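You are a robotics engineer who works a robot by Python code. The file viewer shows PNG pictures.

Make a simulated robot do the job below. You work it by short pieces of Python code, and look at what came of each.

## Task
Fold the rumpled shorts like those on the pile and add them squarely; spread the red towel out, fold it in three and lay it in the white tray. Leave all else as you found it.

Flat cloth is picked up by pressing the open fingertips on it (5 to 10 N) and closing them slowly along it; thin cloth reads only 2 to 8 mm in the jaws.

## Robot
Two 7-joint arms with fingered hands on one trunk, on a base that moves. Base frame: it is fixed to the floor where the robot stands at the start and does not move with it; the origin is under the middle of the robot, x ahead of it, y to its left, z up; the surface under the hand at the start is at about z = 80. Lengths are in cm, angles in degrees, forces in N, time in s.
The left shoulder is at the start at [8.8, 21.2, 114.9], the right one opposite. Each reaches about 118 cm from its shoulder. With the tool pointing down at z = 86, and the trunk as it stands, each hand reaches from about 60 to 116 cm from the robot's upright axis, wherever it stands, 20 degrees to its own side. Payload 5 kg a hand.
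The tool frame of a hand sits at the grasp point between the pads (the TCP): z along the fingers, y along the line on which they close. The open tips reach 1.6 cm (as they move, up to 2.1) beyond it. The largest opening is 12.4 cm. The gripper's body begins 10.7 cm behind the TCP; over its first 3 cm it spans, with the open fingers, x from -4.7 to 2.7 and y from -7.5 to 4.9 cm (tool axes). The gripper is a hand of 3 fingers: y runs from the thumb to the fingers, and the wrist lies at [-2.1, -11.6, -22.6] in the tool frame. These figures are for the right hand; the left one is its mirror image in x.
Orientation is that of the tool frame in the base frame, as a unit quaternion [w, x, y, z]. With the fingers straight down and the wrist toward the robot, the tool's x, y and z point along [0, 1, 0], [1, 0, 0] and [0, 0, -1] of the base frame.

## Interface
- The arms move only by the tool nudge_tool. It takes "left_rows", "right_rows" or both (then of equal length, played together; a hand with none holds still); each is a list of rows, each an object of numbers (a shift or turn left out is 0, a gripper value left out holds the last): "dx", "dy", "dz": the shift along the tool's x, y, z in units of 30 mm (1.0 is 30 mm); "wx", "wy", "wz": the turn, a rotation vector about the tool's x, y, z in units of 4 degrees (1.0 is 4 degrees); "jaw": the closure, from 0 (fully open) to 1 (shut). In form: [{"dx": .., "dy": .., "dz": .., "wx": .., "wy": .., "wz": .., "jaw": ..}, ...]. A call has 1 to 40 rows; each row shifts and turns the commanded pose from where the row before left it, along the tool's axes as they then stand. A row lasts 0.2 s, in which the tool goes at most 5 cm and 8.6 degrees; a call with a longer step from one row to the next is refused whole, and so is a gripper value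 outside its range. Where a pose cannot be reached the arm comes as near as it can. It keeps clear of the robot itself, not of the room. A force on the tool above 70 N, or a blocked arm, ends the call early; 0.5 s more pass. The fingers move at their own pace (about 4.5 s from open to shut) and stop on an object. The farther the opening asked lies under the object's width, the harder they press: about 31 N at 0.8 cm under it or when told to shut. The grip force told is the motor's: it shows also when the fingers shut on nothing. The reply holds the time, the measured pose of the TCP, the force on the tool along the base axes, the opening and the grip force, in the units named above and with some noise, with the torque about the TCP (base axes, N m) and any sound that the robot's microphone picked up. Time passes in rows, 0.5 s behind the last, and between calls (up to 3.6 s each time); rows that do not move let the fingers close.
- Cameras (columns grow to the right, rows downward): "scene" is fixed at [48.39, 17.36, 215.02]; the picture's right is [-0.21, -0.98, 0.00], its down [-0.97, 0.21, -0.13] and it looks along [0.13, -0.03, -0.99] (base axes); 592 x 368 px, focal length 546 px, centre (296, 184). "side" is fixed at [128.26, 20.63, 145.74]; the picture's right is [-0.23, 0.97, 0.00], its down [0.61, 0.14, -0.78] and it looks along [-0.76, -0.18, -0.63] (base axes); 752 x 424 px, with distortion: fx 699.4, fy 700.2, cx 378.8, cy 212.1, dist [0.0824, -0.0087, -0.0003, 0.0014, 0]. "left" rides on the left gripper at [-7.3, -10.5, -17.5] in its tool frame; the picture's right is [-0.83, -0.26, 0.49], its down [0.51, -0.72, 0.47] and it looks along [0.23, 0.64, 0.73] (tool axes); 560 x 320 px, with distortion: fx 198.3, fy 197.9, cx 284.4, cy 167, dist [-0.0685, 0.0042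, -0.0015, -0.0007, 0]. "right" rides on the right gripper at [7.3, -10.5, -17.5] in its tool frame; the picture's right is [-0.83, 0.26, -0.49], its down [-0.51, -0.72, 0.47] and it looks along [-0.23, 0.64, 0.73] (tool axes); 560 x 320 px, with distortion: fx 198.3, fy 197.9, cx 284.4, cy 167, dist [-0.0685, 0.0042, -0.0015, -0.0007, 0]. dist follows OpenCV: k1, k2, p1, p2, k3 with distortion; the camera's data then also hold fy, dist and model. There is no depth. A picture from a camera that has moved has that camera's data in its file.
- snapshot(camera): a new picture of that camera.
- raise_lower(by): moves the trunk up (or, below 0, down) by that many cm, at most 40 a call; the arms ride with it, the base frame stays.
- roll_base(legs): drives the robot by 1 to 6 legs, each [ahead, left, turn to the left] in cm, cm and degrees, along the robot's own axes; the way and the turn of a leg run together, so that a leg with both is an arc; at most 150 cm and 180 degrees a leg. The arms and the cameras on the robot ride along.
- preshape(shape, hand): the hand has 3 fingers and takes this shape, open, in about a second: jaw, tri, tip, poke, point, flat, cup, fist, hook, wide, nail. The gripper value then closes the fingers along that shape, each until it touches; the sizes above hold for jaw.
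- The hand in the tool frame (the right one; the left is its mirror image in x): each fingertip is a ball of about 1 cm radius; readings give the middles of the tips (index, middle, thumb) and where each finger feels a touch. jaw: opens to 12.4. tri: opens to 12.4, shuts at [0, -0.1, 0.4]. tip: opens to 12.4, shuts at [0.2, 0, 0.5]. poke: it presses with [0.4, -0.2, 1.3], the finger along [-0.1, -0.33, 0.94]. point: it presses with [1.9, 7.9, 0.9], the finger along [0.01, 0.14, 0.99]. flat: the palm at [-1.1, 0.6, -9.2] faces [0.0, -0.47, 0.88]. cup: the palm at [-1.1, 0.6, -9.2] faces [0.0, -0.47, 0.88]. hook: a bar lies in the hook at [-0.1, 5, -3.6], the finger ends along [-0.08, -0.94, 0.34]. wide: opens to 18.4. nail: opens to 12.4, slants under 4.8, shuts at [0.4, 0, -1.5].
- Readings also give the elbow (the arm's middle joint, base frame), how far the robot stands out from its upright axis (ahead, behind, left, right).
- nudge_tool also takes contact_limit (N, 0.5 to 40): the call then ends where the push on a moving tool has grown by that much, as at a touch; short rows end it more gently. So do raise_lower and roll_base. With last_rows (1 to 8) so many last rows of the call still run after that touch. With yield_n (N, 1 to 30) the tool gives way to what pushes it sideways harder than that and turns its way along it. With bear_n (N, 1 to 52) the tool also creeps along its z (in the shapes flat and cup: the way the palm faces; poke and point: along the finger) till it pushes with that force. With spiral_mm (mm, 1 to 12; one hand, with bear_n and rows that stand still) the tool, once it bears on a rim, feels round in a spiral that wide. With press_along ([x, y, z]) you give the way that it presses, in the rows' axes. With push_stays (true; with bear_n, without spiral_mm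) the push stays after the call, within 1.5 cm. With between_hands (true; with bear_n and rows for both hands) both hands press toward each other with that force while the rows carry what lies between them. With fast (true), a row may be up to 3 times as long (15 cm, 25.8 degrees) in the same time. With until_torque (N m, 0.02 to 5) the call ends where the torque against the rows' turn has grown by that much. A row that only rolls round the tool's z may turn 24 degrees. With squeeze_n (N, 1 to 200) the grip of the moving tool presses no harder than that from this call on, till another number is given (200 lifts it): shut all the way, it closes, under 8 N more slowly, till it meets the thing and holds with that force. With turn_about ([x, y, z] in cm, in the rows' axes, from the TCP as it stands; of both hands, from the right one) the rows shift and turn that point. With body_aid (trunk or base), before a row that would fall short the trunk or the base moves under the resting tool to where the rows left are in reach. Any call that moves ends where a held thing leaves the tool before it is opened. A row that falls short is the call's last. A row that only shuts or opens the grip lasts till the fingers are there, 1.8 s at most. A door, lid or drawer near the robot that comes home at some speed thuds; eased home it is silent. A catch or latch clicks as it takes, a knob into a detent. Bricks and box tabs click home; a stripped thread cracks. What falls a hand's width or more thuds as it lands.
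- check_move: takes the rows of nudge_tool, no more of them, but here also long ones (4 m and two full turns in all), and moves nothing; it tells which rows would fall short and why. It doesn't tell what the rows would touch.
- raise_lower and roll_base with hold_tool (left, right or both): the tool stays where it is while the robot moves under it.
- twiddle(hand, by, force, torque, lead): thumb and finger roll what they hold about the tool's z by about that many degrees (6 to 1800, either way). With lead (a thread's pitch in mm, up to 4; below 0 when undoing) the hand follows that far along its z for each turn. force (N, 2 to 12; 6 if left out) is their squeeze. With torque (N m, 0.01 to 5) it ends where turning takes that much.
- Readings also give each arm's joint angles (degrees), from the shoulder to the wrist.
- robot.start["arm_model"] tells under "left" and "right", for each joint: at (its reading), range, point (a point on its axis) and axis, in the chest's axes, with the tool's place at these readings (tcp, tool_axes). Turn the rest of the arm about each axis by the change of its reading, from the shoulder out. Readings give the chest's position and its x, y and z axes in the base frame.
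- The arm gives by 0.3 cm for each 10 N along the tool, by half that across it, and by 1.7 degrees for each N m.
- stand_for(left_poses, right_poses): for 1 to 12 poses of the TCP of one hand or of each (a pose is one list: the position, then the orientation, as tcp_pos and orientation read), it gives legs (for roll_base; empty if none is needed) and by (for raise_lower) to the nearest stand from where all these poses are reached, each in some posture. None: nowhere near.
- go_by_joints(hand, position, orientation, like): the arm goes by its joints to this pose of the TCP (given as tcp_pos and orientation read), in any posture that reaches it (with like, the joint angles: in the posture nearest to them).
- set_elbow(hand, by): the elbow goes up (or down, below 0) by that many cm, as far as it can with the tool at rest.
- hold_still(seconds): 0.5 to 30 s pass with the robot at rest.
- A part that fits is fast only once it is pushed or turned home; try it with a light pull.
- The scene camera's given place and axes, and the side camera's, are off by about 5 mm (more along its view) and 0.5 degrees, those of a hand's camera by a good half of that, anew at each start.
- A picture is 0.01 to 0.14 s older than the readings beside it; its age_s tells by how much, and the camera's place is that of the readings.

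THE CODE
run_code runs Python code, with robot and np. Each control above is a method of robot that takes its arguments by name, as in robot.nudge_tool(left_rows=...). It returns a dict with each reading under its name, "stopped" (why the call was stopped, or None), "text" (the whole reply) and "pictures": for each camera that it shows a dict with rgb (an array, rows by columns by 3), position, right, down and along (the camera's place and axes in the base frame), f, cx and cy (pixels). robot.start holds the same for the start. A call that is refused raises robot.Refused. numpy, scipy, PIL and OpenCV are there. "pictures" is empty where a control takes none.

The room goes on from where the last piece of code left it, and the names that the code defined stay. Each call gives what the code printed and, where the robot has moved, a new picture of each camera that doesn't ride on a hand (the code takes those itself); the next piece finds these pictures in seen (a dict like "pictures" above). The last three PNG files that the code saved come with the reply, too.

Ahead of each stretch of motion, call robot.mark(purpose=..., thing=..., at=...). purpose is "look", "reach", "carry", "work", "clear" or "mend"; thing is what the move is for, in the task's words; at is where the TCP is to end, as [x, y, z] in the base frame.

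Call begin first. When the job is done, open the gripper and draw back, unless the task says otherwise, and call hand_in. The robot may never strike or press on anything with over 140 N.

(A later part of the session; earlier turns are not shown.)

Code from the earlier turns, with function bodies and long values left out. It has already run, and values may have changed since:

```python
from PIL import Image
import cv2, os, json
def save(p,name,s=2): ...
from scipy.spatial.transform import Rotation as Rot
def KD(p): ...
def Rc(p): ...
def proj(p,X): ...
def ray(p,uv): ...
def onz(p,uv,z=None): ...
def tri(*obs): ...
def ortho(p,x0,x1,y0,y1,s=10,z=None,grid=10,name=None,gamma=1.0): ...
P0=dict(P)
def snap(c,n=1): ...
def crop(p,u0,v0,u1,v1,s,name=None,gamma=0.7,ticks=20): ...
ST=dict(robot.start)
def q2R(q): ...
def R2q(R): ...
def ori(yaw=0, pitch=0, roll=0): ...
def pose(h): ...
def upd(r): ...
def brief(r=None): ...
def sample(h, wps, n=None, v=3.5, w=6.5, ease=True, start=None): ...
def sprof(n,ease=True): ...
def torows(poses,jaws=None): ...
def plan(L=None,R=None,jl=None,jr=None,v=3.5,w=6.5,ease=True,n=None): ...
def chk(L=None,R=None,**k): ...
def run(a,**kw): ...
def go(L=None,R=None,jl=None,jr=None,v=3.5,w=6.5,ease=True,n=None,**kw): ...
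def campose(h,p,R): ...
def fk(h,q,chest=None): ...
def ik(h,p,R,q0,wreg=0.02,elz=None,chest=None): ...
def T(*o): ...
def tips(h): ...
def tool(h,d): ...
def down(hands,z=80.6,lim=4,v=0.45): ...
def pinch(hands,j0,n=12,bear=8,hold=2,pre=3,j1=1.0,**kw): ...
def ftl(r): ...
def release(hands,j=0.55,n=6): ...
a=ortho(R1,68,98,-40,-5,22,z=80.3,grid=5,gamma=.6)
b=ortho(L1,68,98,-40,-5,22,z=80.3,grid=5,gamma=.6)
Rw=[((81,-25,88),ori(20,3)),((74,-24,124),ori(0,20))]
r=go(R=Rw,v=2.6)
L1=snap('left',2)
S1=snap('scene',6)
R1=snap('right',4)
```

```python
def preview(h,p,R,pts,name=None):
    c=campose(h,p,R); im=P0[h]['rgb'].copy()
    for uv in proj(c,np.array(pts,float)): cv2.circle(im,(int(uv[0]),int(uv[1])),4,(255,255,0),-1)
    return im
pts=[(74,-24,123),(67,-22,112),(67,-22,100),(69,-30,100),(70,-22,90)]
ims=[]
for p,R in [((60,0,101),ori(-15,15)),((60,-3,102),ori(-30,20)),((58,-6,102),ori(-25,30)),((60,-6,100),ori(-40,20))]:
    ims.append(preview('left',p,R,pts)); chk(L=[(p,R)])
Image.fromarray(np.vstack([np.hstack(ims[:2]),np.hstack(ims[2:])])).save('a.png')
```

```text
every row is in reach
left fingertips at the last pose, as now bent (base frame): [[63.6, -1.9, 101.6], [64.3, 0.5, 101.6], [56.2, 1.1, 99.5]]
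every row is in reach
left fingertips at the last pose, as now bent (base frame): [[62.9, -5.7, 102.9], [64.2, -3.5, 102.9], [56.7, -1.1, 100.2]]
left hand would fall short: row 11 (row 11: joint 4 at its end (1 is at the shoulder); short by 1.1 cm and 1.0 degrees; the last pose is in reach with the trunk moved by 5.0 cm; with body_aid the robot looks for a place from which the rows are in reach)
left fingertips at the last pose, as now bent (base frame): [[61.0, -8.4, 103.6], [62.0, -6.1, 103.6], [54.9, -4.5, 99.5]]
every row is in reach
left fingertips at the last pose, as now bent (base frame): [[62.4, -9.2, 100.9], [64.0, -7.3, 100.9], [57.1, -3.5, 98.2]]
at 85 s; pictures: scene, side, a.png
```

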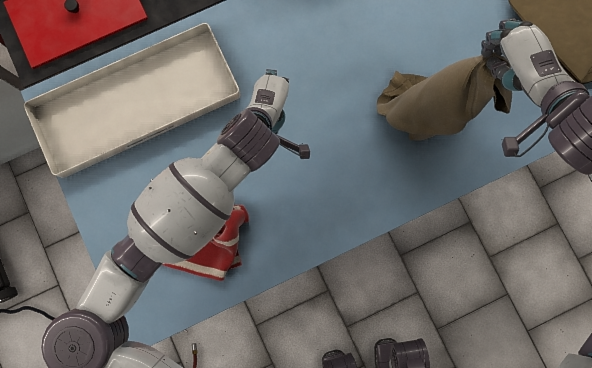

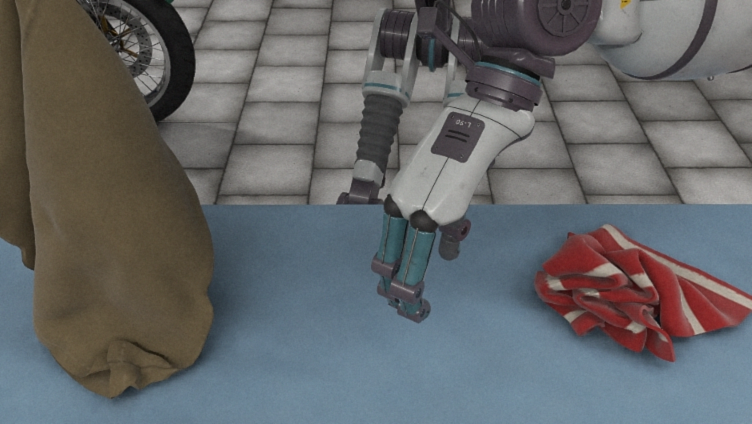

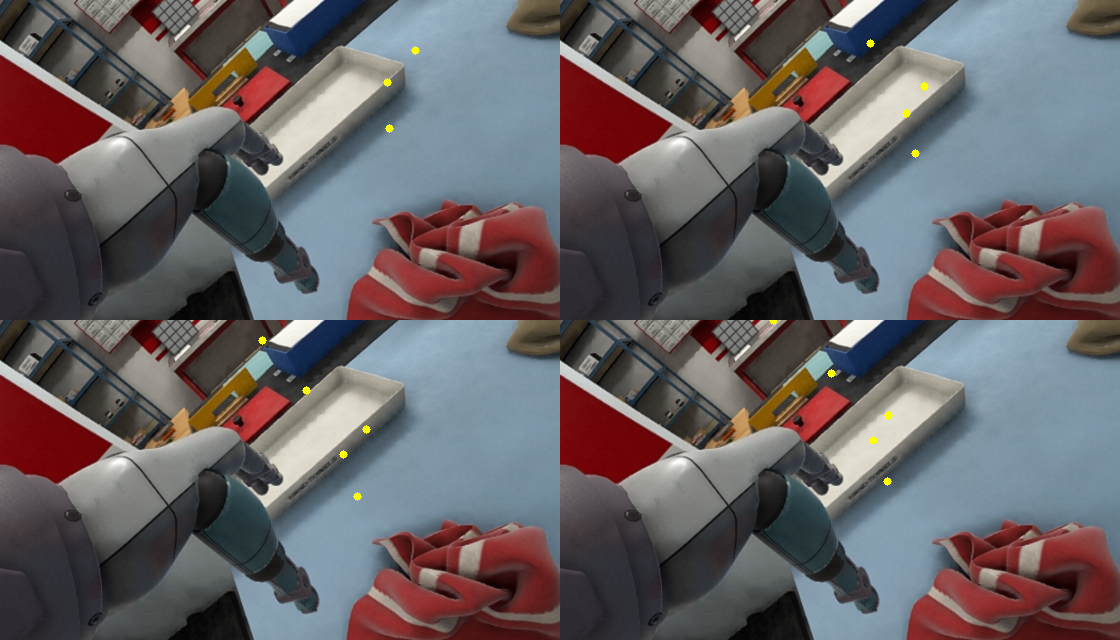

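```python
robot.mark(purpose='reach',thing='rumpled shorts, hanging waist corner',at=[66,6,108])
Lw=[((66,7,109),ori(-35,25))]; Rw=[((82,-19,132),ori(-45,20))]
chk(Lw,Rw)
r=go(Lw,Rw,v=2,w=4.5); ftl(r)
L1=snap('left',2); R1=snap('right',2); save(L1,'a.png',3); save(R1,'b.png',2)
```

```text
every row is in reach
left fingertips at the last pose, as now bent (base frame): [[68.6, 4.1, 110.3], [70.0, 6.1, 110.3], [63.0, 9.1, 106.9]]
right fingertips at the last pose, as now bent (base frame): [[83.5, -19.5, 132.2], [81.9, -21.0, 132.1], [81.6, -18.6, 131.7]]
t 88.0 stopped: None
  left [66.0, 7.01, 108.99] z [ 0.35 -0.24 -0.91] y [ 0.74 -0.52  0.42] F [-0.2, -0.1, 0.1] w 6.16 g 0.2 J [124.3, 60.2, -76.7, 133.4, 56.6, -53.7, 50.6] el [35.5, 61.0, 116.3]
  right [82.0, -18.98, 131.95] z [ 0.24 -0.24 -0.94] y [ 0.66 -0.67  0.34] F [-0.5, -0.4, -2.4] w 0.74 g 31.6 J [151.2, 32.0, -86.9, 91.6, -125.5, 114.9, -94.2] el [46.09, -43.51, 135.11]
['left_fingertips: [[-0.94, 4.06, 0.53], [1.66, 4.02, 0.5], [-0.03, -4.27, 0.4]]', 'right_fingertips: [[0.71, 1.4, 0.43], [-1.49, 1.31, 0.36], [-0.1, -0.73, 0.06]]']
at 90 s; pictures: scene, side, a.png, b.png
```

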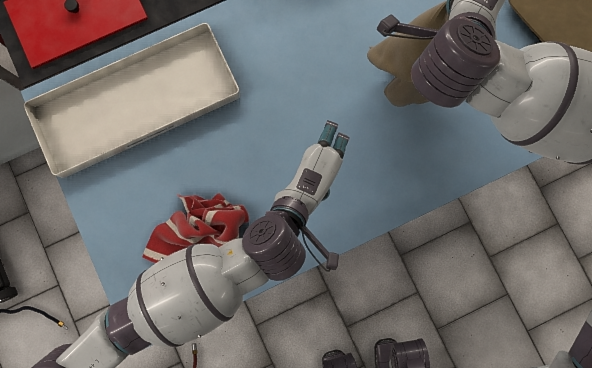

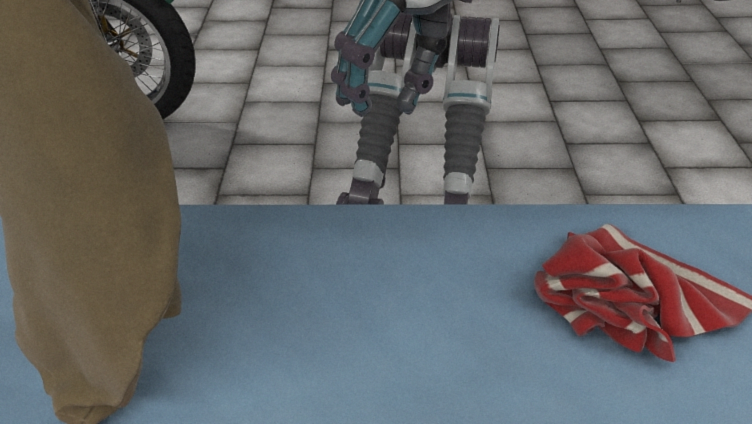

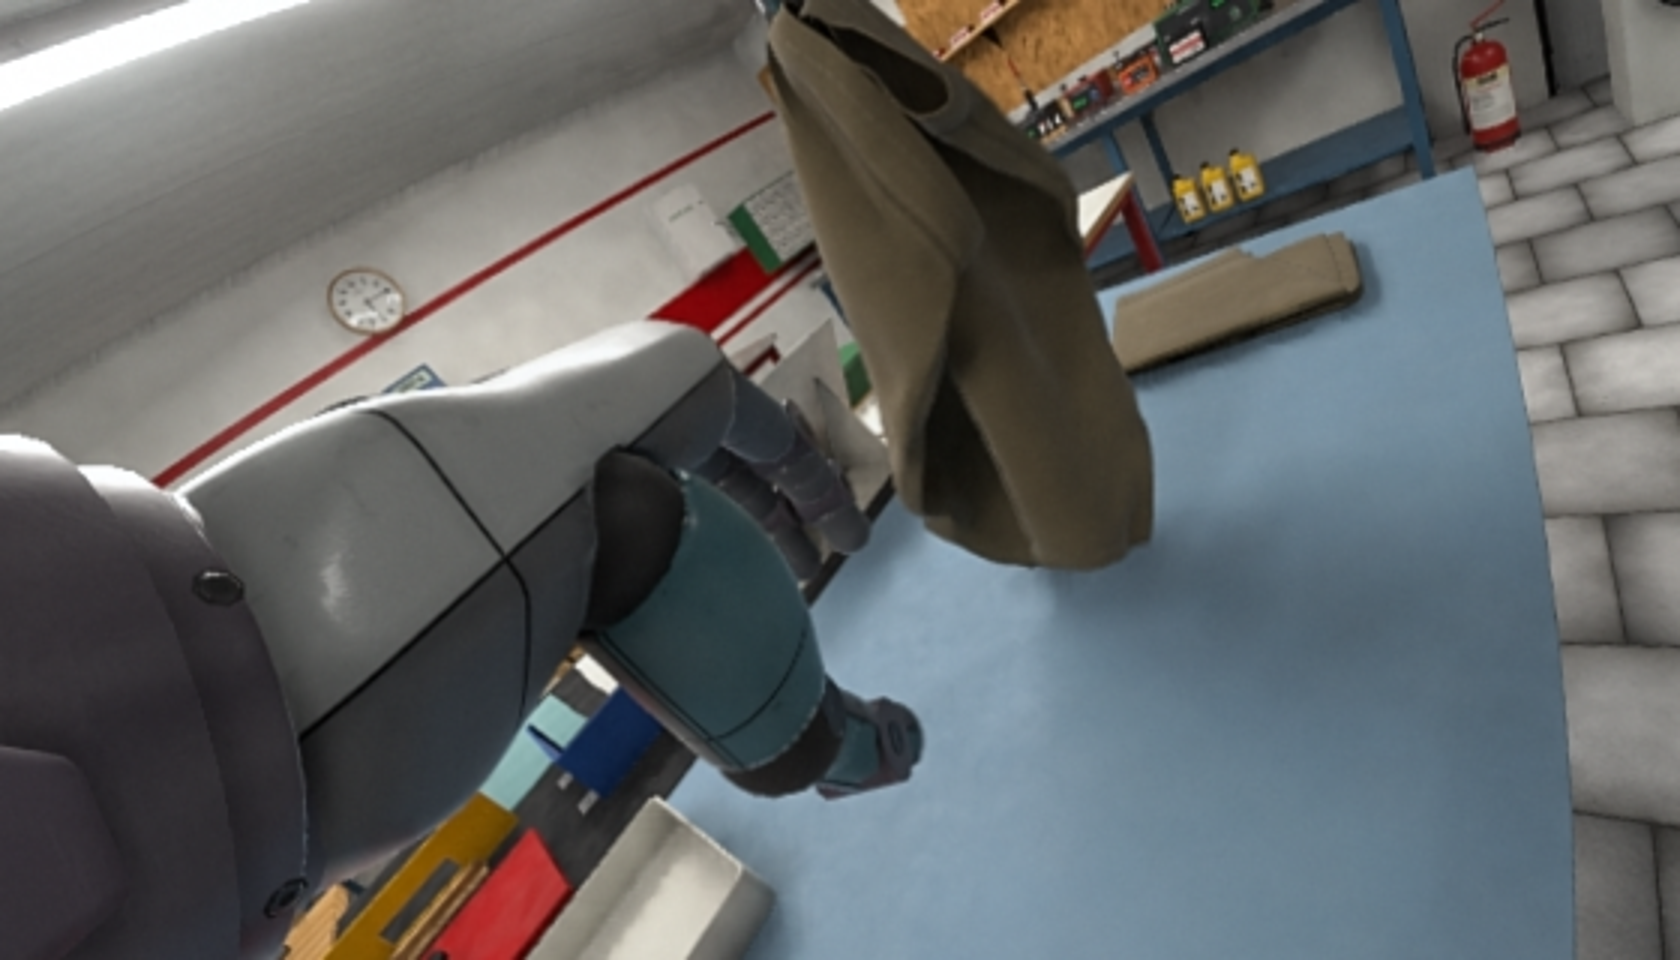

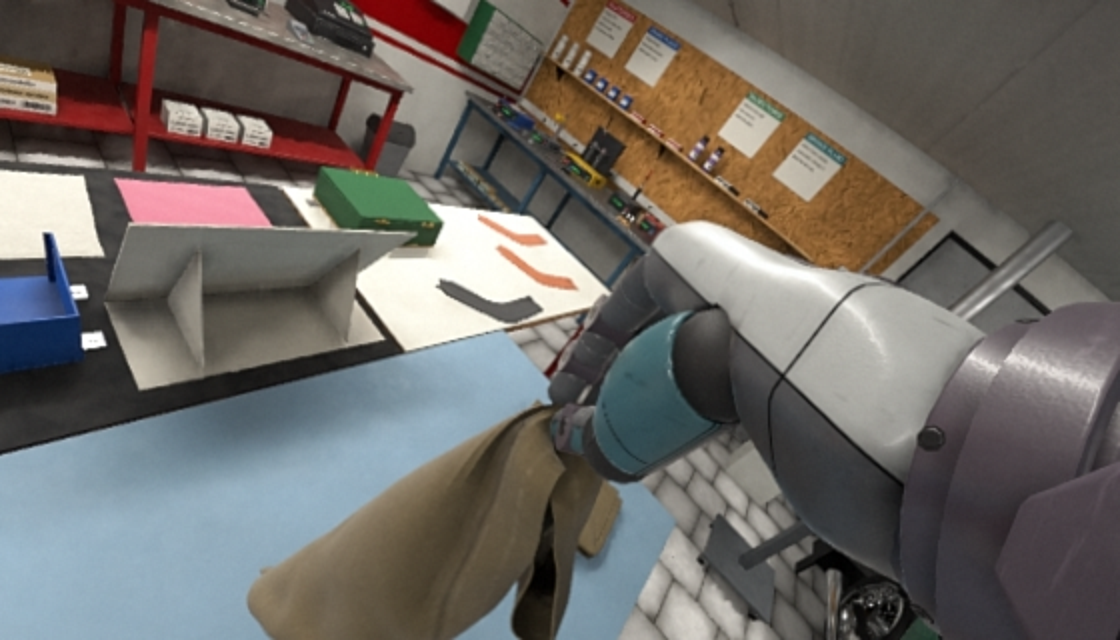

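```python
L1=snap('left',8); R1=snap('right',4); S1=snap('scene',4); D1=snap('side',3)
def enh(p,u0,v0,u1,v1,s,name,lo=15,hi=140):
    q=dict(p); q['rgb']=(255*np.clip((p['rgb'].astype(float)-lo)/(hi-lo),0,1)).astype(np.uint8); return crop(q,u0,v0,u1,v1,s,name,gamma=.7)
enh(L1,245,0,395,200,7,'a.png',10,130); enh(R1,110,180,330,320,6,'b.png',10,150);
```

```text
at 90 s; pictures: a.png, b.png
```

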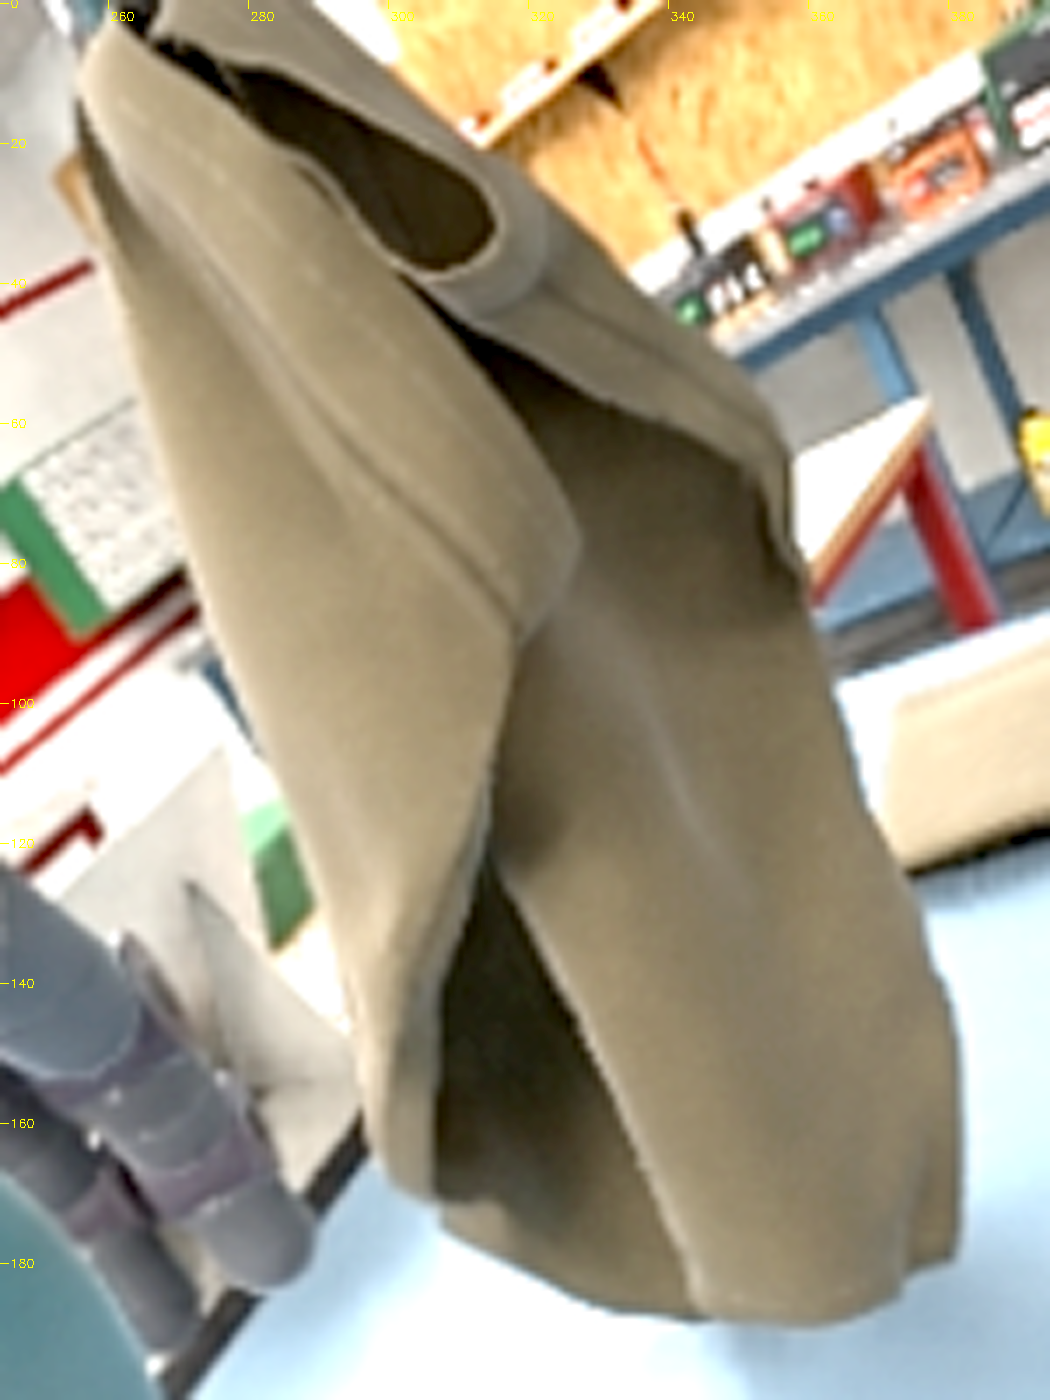

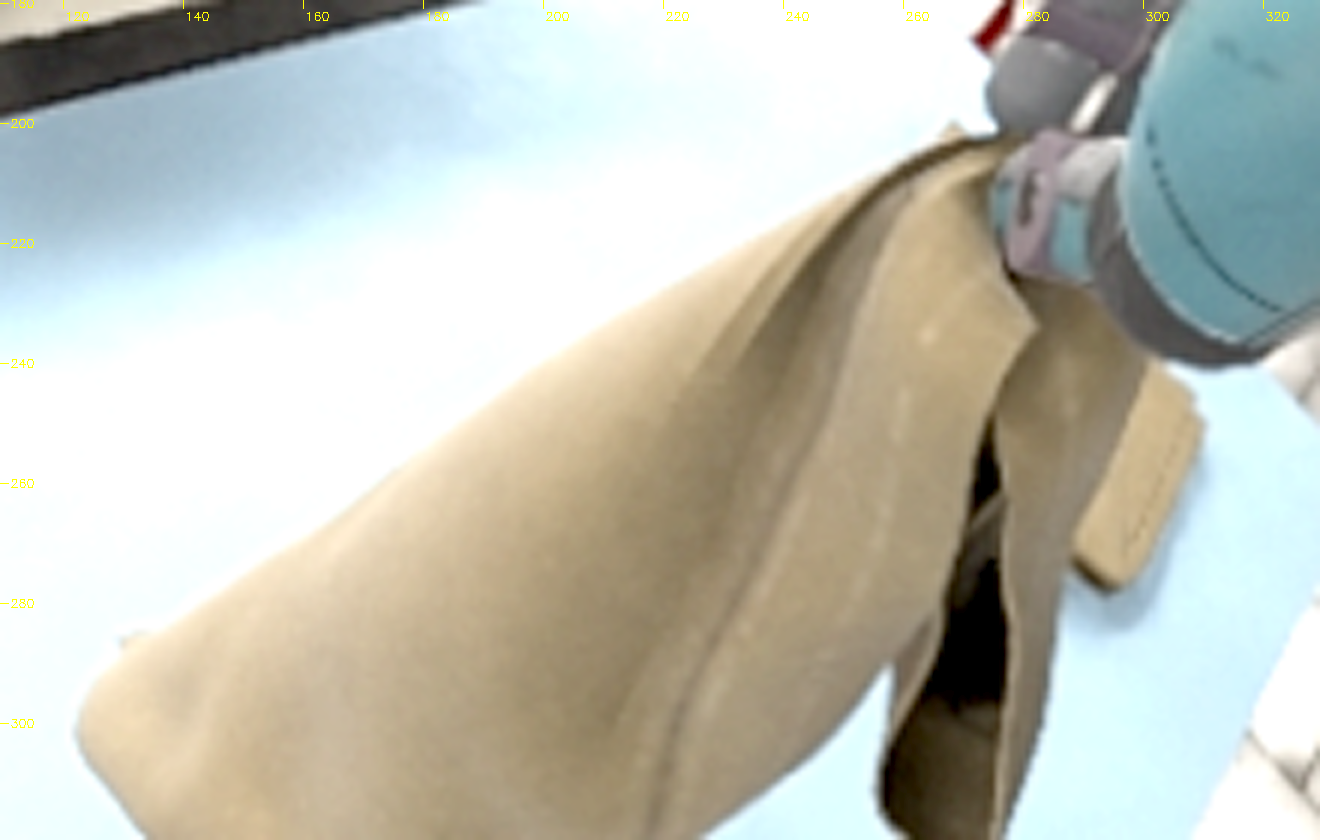

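```python
def curvetri(pa,A,pb,B):
    B=np.array(B,float); t=np.linspace(0,len(B)-1,300); Bs=np.c_[np.interp(t,range(len(B)),B[:,0]),np.interp(t,range(len(B)),B[:,1])]
    for a in A:
        best=min((tri((pa,a),(pb,b)) for b in Bs),key=lambda x:x[1][0]); print(a,best[0].round(1),round(best[1][0],2))
Ledge=[(263,4),(277,13),(285,22),(300,38),(310,50),(320,64),(327,77)]
Redge=[(281,233),(274,246),(270,265),(265,284),(257,291),(246,304),(227,319)]
curvetri(R1,Redge,L1,Ledge)
Lseam=[(265,28),(280,46),(292,62),(305,75),(318,90)]
Rseam=[(258,214),(243,252),(232,276),(223,296),(219,318)]
curvetri(R1,Rseam,L1,Lseam)
g=pose('right')[0]; print(L1['position'])
for t in range(24,40,2):
    X=L1['position']+t*ray(L1,(327,77)); print(t,X.round(1),round(np.linalg.norm(X-g),1),proj(R1,X).round(0),proj(S1,X).round(0),proj(D1,X).round(0))
crop(S1,355,0,520,130,8,'a.png',gamma=.55);
```

```text
(281, 233) [ 80.4 -17.1 130.5] 0.52
(274, 246) [ 80.  -18.1 128. ] 0.27
(270, 265) [ 78.4 -16.7 127.6] 0.22
(265, 284) [ 77.1 -15.4 127.2] 0.14
(257, 291) [ 77.  -15.6 125.4] 0.0
(246, 304) [ 76.6 -16.8 120.5] 0.0
(227, 319) [ 76.4 -17.2 113.9] 0.11
(258, 214) [ 84.4 -18.  127.9] 0.71
(243, 252) [ 80.9 -14.9 127. ] 0.27
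(232, 276) [ 79.2 -13.3 126.3] 0.0
(223, 296) [ 78.3 -13.2 123.4] 0.0
(219, 318) [ 76.8 -11.9 123.6] 0.0
[ 47.87  10.61 120.43]
24 [ 64.8  -6.  116.6] 26.5 [[-10000. -10000.]] [[401. 141.]] [[264.  12.]]
26 [ 66.2  -7.3 116.3] 25.1 [[197. 484.]] [[407. 132.]] [[247.  20.]]
28 [ 67.6  -8.7 116. ] 23.8 [[203. 452.]] [[412. 124.]] [[229.  27.]]
30 [ 69.  -10.1 115.6] 22.7 [[208. 424.]] [[417. 115.]] [[210.  35.]]
32 [ 70.4 -11.5 115.3] 21.6 [[213. 399.]] [[422. 107.]] [[191.  43.]]
34 [ 71.8 -12.9 115. ] 20.7 [[217. 376.]] [[427.  99.]] [[172.  50.]]
36 [ 73.3 -14.3 114.7] 19.9 [[221. 356.]] [[432.  91.]] [[153.  58.]]
38 [ 74.7 -15.6 114.4] 19.3 [[225. 338.]] [[436.  83.]] [[133.  67.]]
at 90 s; pictures: a.png
```

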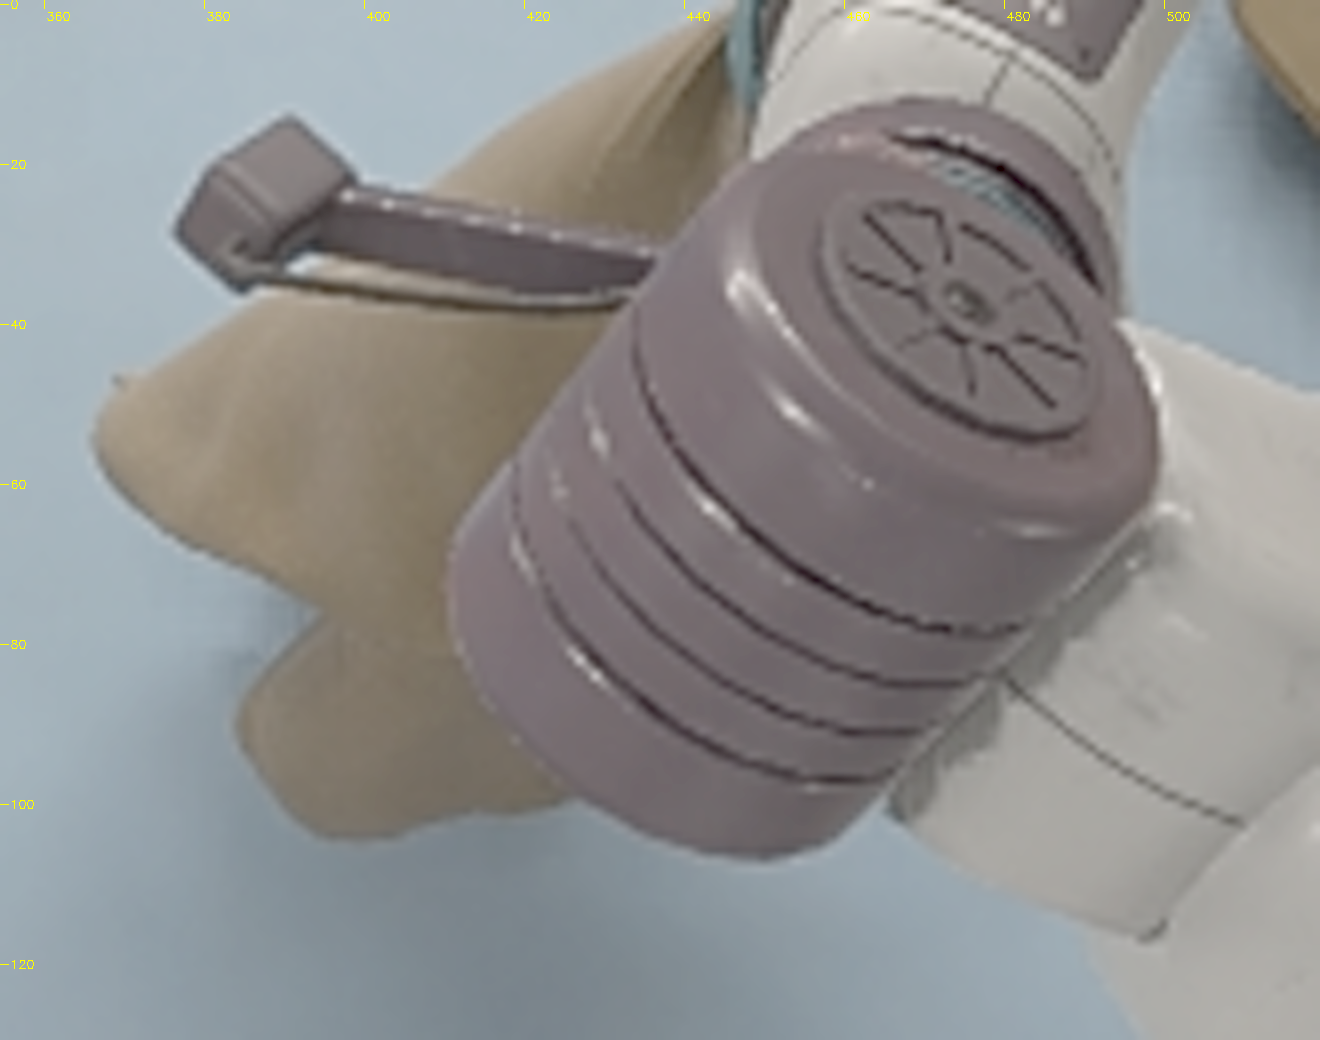

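```python
def side_ori(a,down,ysign=1):
    z=np.array([np.cos(np.radians(a))*np.cos(np.radians(down)),np.sin(np.radians(a))*np.cos(np.radians(down)),-np.sin(np.radians(down))])
    y=ysign*np.array([-np.sin(np.radians(a)),np.cos(np.radians(a)),0]); return np.c_[np.cross(y,z),y,z]
def segd(a,b,c,d):
    s=np.linspace(0,1,15)[:,None]; A=a+(b-a)*s; B=c+(d-c)*s
    return np.min(np.linalg.norm(A[:,None]-B[None],axis=2))
def armdist(ql,qr):
    pl,Rl,L=fk('left',ql); pr,Rr,Rr_=fk('right',qr)
    Ls=[(L[3],L[5]),(L[5],pl-Rl[:,2]*8)]; Rs=[(Rr_[3],Rr_[5]),(Rr_[5],pr-Rr[:,2]*8)]
    return round(min(segd(*a,*b) for a in Ls for b in Rs),1)
off=np.array([-5.7,1.8,-18])
for g,psi,pit,rol in [((82,-19,132),-45,20,0),((86,-22,132),-70,15,30),((90,-20,132),-80,10,40),((90,-12,132),-80,10,45),((92,-20,132),-95,10,45)]:
    rr=ik('right',np.array(g,float),ori(psi,pit,rol),ST['right_joint angles']); print('R',g,psi,rr)
    c=np.array(g)+Rot.from_euler('z',psi+45,degrees=True).apply(off)
    for dn in (20,40):
        ll=ik('left',c,side_ori(20+psi+45,dn),ST['left_joint angles']); print('   L',c.round(0),dn,ll,armdist(ll[0],rr[0]))
```

```text
R (82, -19, 132) -45 (array([ 151.,   32.,  -87.,   92., -125.,  115.,  -94.]), 0.0, 0.0, array([ 46., -44., 135.]))
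   L [ 76. -17. 114.] 20 (array([  81.,  -23.,  -47.,   88.,  -73., -115.,  126.]), 1.72, 12.5, array([42.,  0., 88.])) 23.6
   L [ 76. -17. 114.] 40 (array([ 170.,  -23., -136.,   67.,  118.,  -99.,  172.]), 2.05, 16.7, array([ 40.,   0., 145.])) 7.1
R (86, -22, 132) -70 (array([ 149.,   34.,  -87.,   91., -129.,  115.,  -58.]), 0.0, 0.0, array([ 46., -45., 133.]))
   L [ 82. -18. 114.] 20 (array([  90.,  -16.,  -49.,   90.,  -45., -115.,  128.]), 0.01, 0.1, array([48.,  5., 92.])) 19.8
   L [ 82. -18. 114.] 40 (array([ 140.,   -2.,  -95.,   84.,   55., -115.,  172.]), 0.53, 3.3, array([ 54.,  16., 129.])) 13.9
R (90, -20, 132) -80 (array([ 145.,   29.,  -83.,   85., -135.,  115.,  -48.]), 0.0, 0.0, array([ 49., -42., 131.]))
   L [ 86. -15. 114.] 20 (array([ 110.,    4.,  -70.,   94.,   -3., -113.,  153.]), 0.01, 0.1, array([ 56.,  21., 106.])) 20.1
   L [ 86. -15. 114.] 40 (array([ 126.,    4.,  -79.,   87.,   32., -115.,  155.]), 0.01, 0.1, array([ 57.,  21., 118.])) 13.3
R (90, -12, 132) -80 (array([ 146.,   23.,  -87.,   84., -134.,  115.,  -39.]), 0.0, 0.0, array([ 50., -37., 133.]))
   L [ 86.  -7. 114.] 20 (array([ 108.,   12.,  -67.,  102.,   -3., -113.,  150.]), 0.01, 0.1, array([ 55.,  28., 104.])) 19.6
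   L [ 86.  -7. 114.] 40 (array([ 125.,   13.,  -78.,   95.,   31., -115.,  153.]), 0.01, 0.1, array([ 56.,  29., 117.])) 13.0
R (92, -20, 132) -95 (array([ 153.,   22., -101.,   76., -125.,  115.,  -31.]), 0.01, 0.0, array([ 49., -36., 137.]))
   L [ 90. -14. 114.] 20 (array([108.,  10., -66.,  97.,   1., -96., 146.]), 0.01, 0.1, array([ 55.,  27., 104.])) 21.4
   L [ 90. -14. 114.] 40 (array([ 120.,    9.,  -71.,   90.,   25., -102.,  139.]), 0.01, 0.1, array([ 57.,  25., 113.])) 14.2
at 90 s; pictures: none, as the robot has not moved
```

```python
Lw=[((70,0,120),side_ori(-28,25))]; Rw=[((91,-17,132),ori(-88,10,40))]
r=chk(Lw,Rw,v=2,w=6)
if 'every row' in r['text']:
    robot.mark(purpose='reach',thing='rumpled shorts, hanging waist corner',at=[70,0,120])
    r=go(Lw,Rw,v=2,w=6); ftl(r)
    L1=snap('left',3); R1=snap('right',2); save(L1,'a.png',3); save(R1,'b.png',2)
```

```text
every row is in reach
left fingertips at the last pose, as now bent (base frame): [[72.6, 3.1, 120.6], [71.7, 3.6, 118.4], [68.3, -3.9, 119.8]]
right fingertips at the last pose, as now bent (base frame): [[91.7, -18.3, 132.4], [90.0, -18.4, 131.0], [91.0, -16.3, 131.9]]
t 94.7 stopped: None
  left [70.01, -0.0, 120.0] z [ 0.8  -0.43 -0.42] y [0.47 0.88 0.  ] F [-0.6, 0.3, 1.0] w 6.16 g 0.0 J [127.5, 31.4, -76.4, 131.6, 31.0, -114.9, 163.0] el [51.1, 43.08, 119.59]
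  right [91.02, -17.02, 132.14] z [ 0.64 -0.15 -0.75] y [-0.07 -0.99  0.13] F [0.0, 1.1, -2.4] w 0.52 g 30.7 J [151.0, 22.6, -95.4, 77.7, -126.1, 115.1, -38.6] el [49.0, -36.19, 136.39]
['left_fingertips: [[-0.94, 4.06, 0.53], [1.66, 4.02, 0.5], [-0.03, -4.27, 0.4]]', 'right_fingertips: [[0.6, 1.28, 0.38], [-1.66, 1.26, 0.41], [-0.33, -0.57, 0.19]]']
at 96 s; pictures: scene, side, a.png, b.png
```

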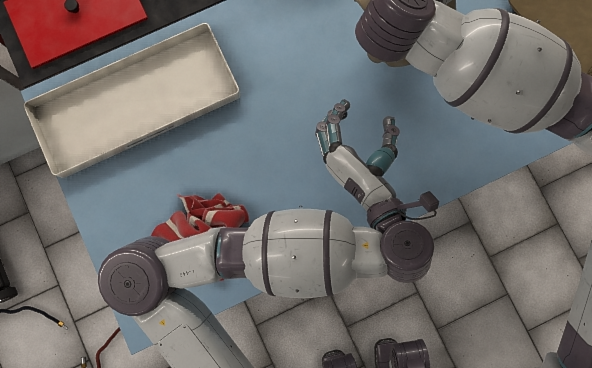

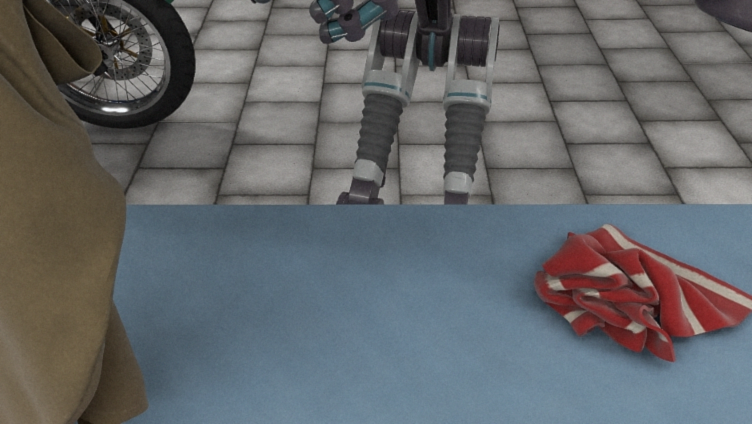

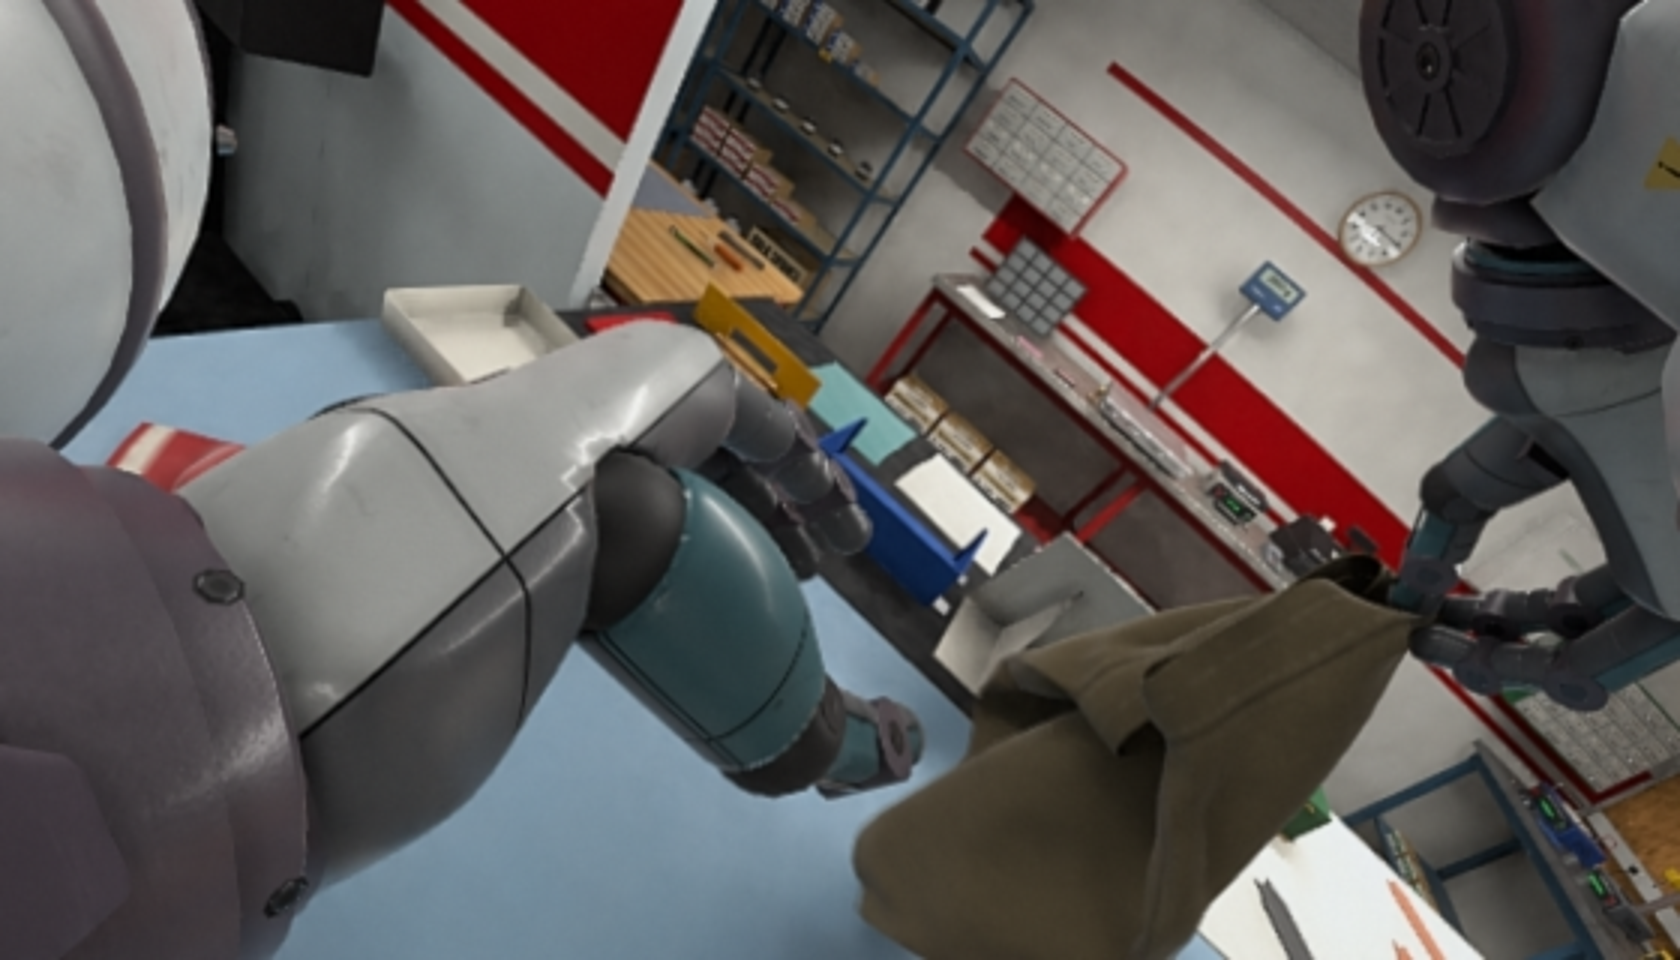

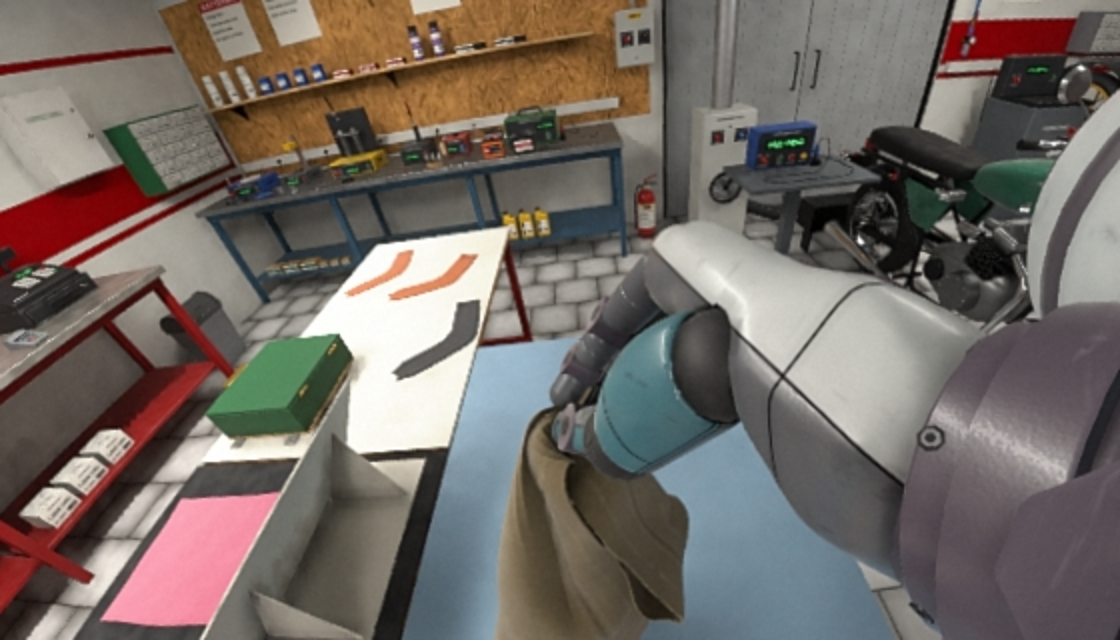

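```python
L1=snap('left',8); R1=snap('right',6); D1=snap('side',6)
enh(L1,280,170,490,320,7,'a.png',15,110); enh(R1,240,190,360,320,9,'b.png',20,160); enh(D1,0,0,170,260,5,'c.png',20,150);
```

```text
at 96 s; pictures: a.png, b.png, c.png
```

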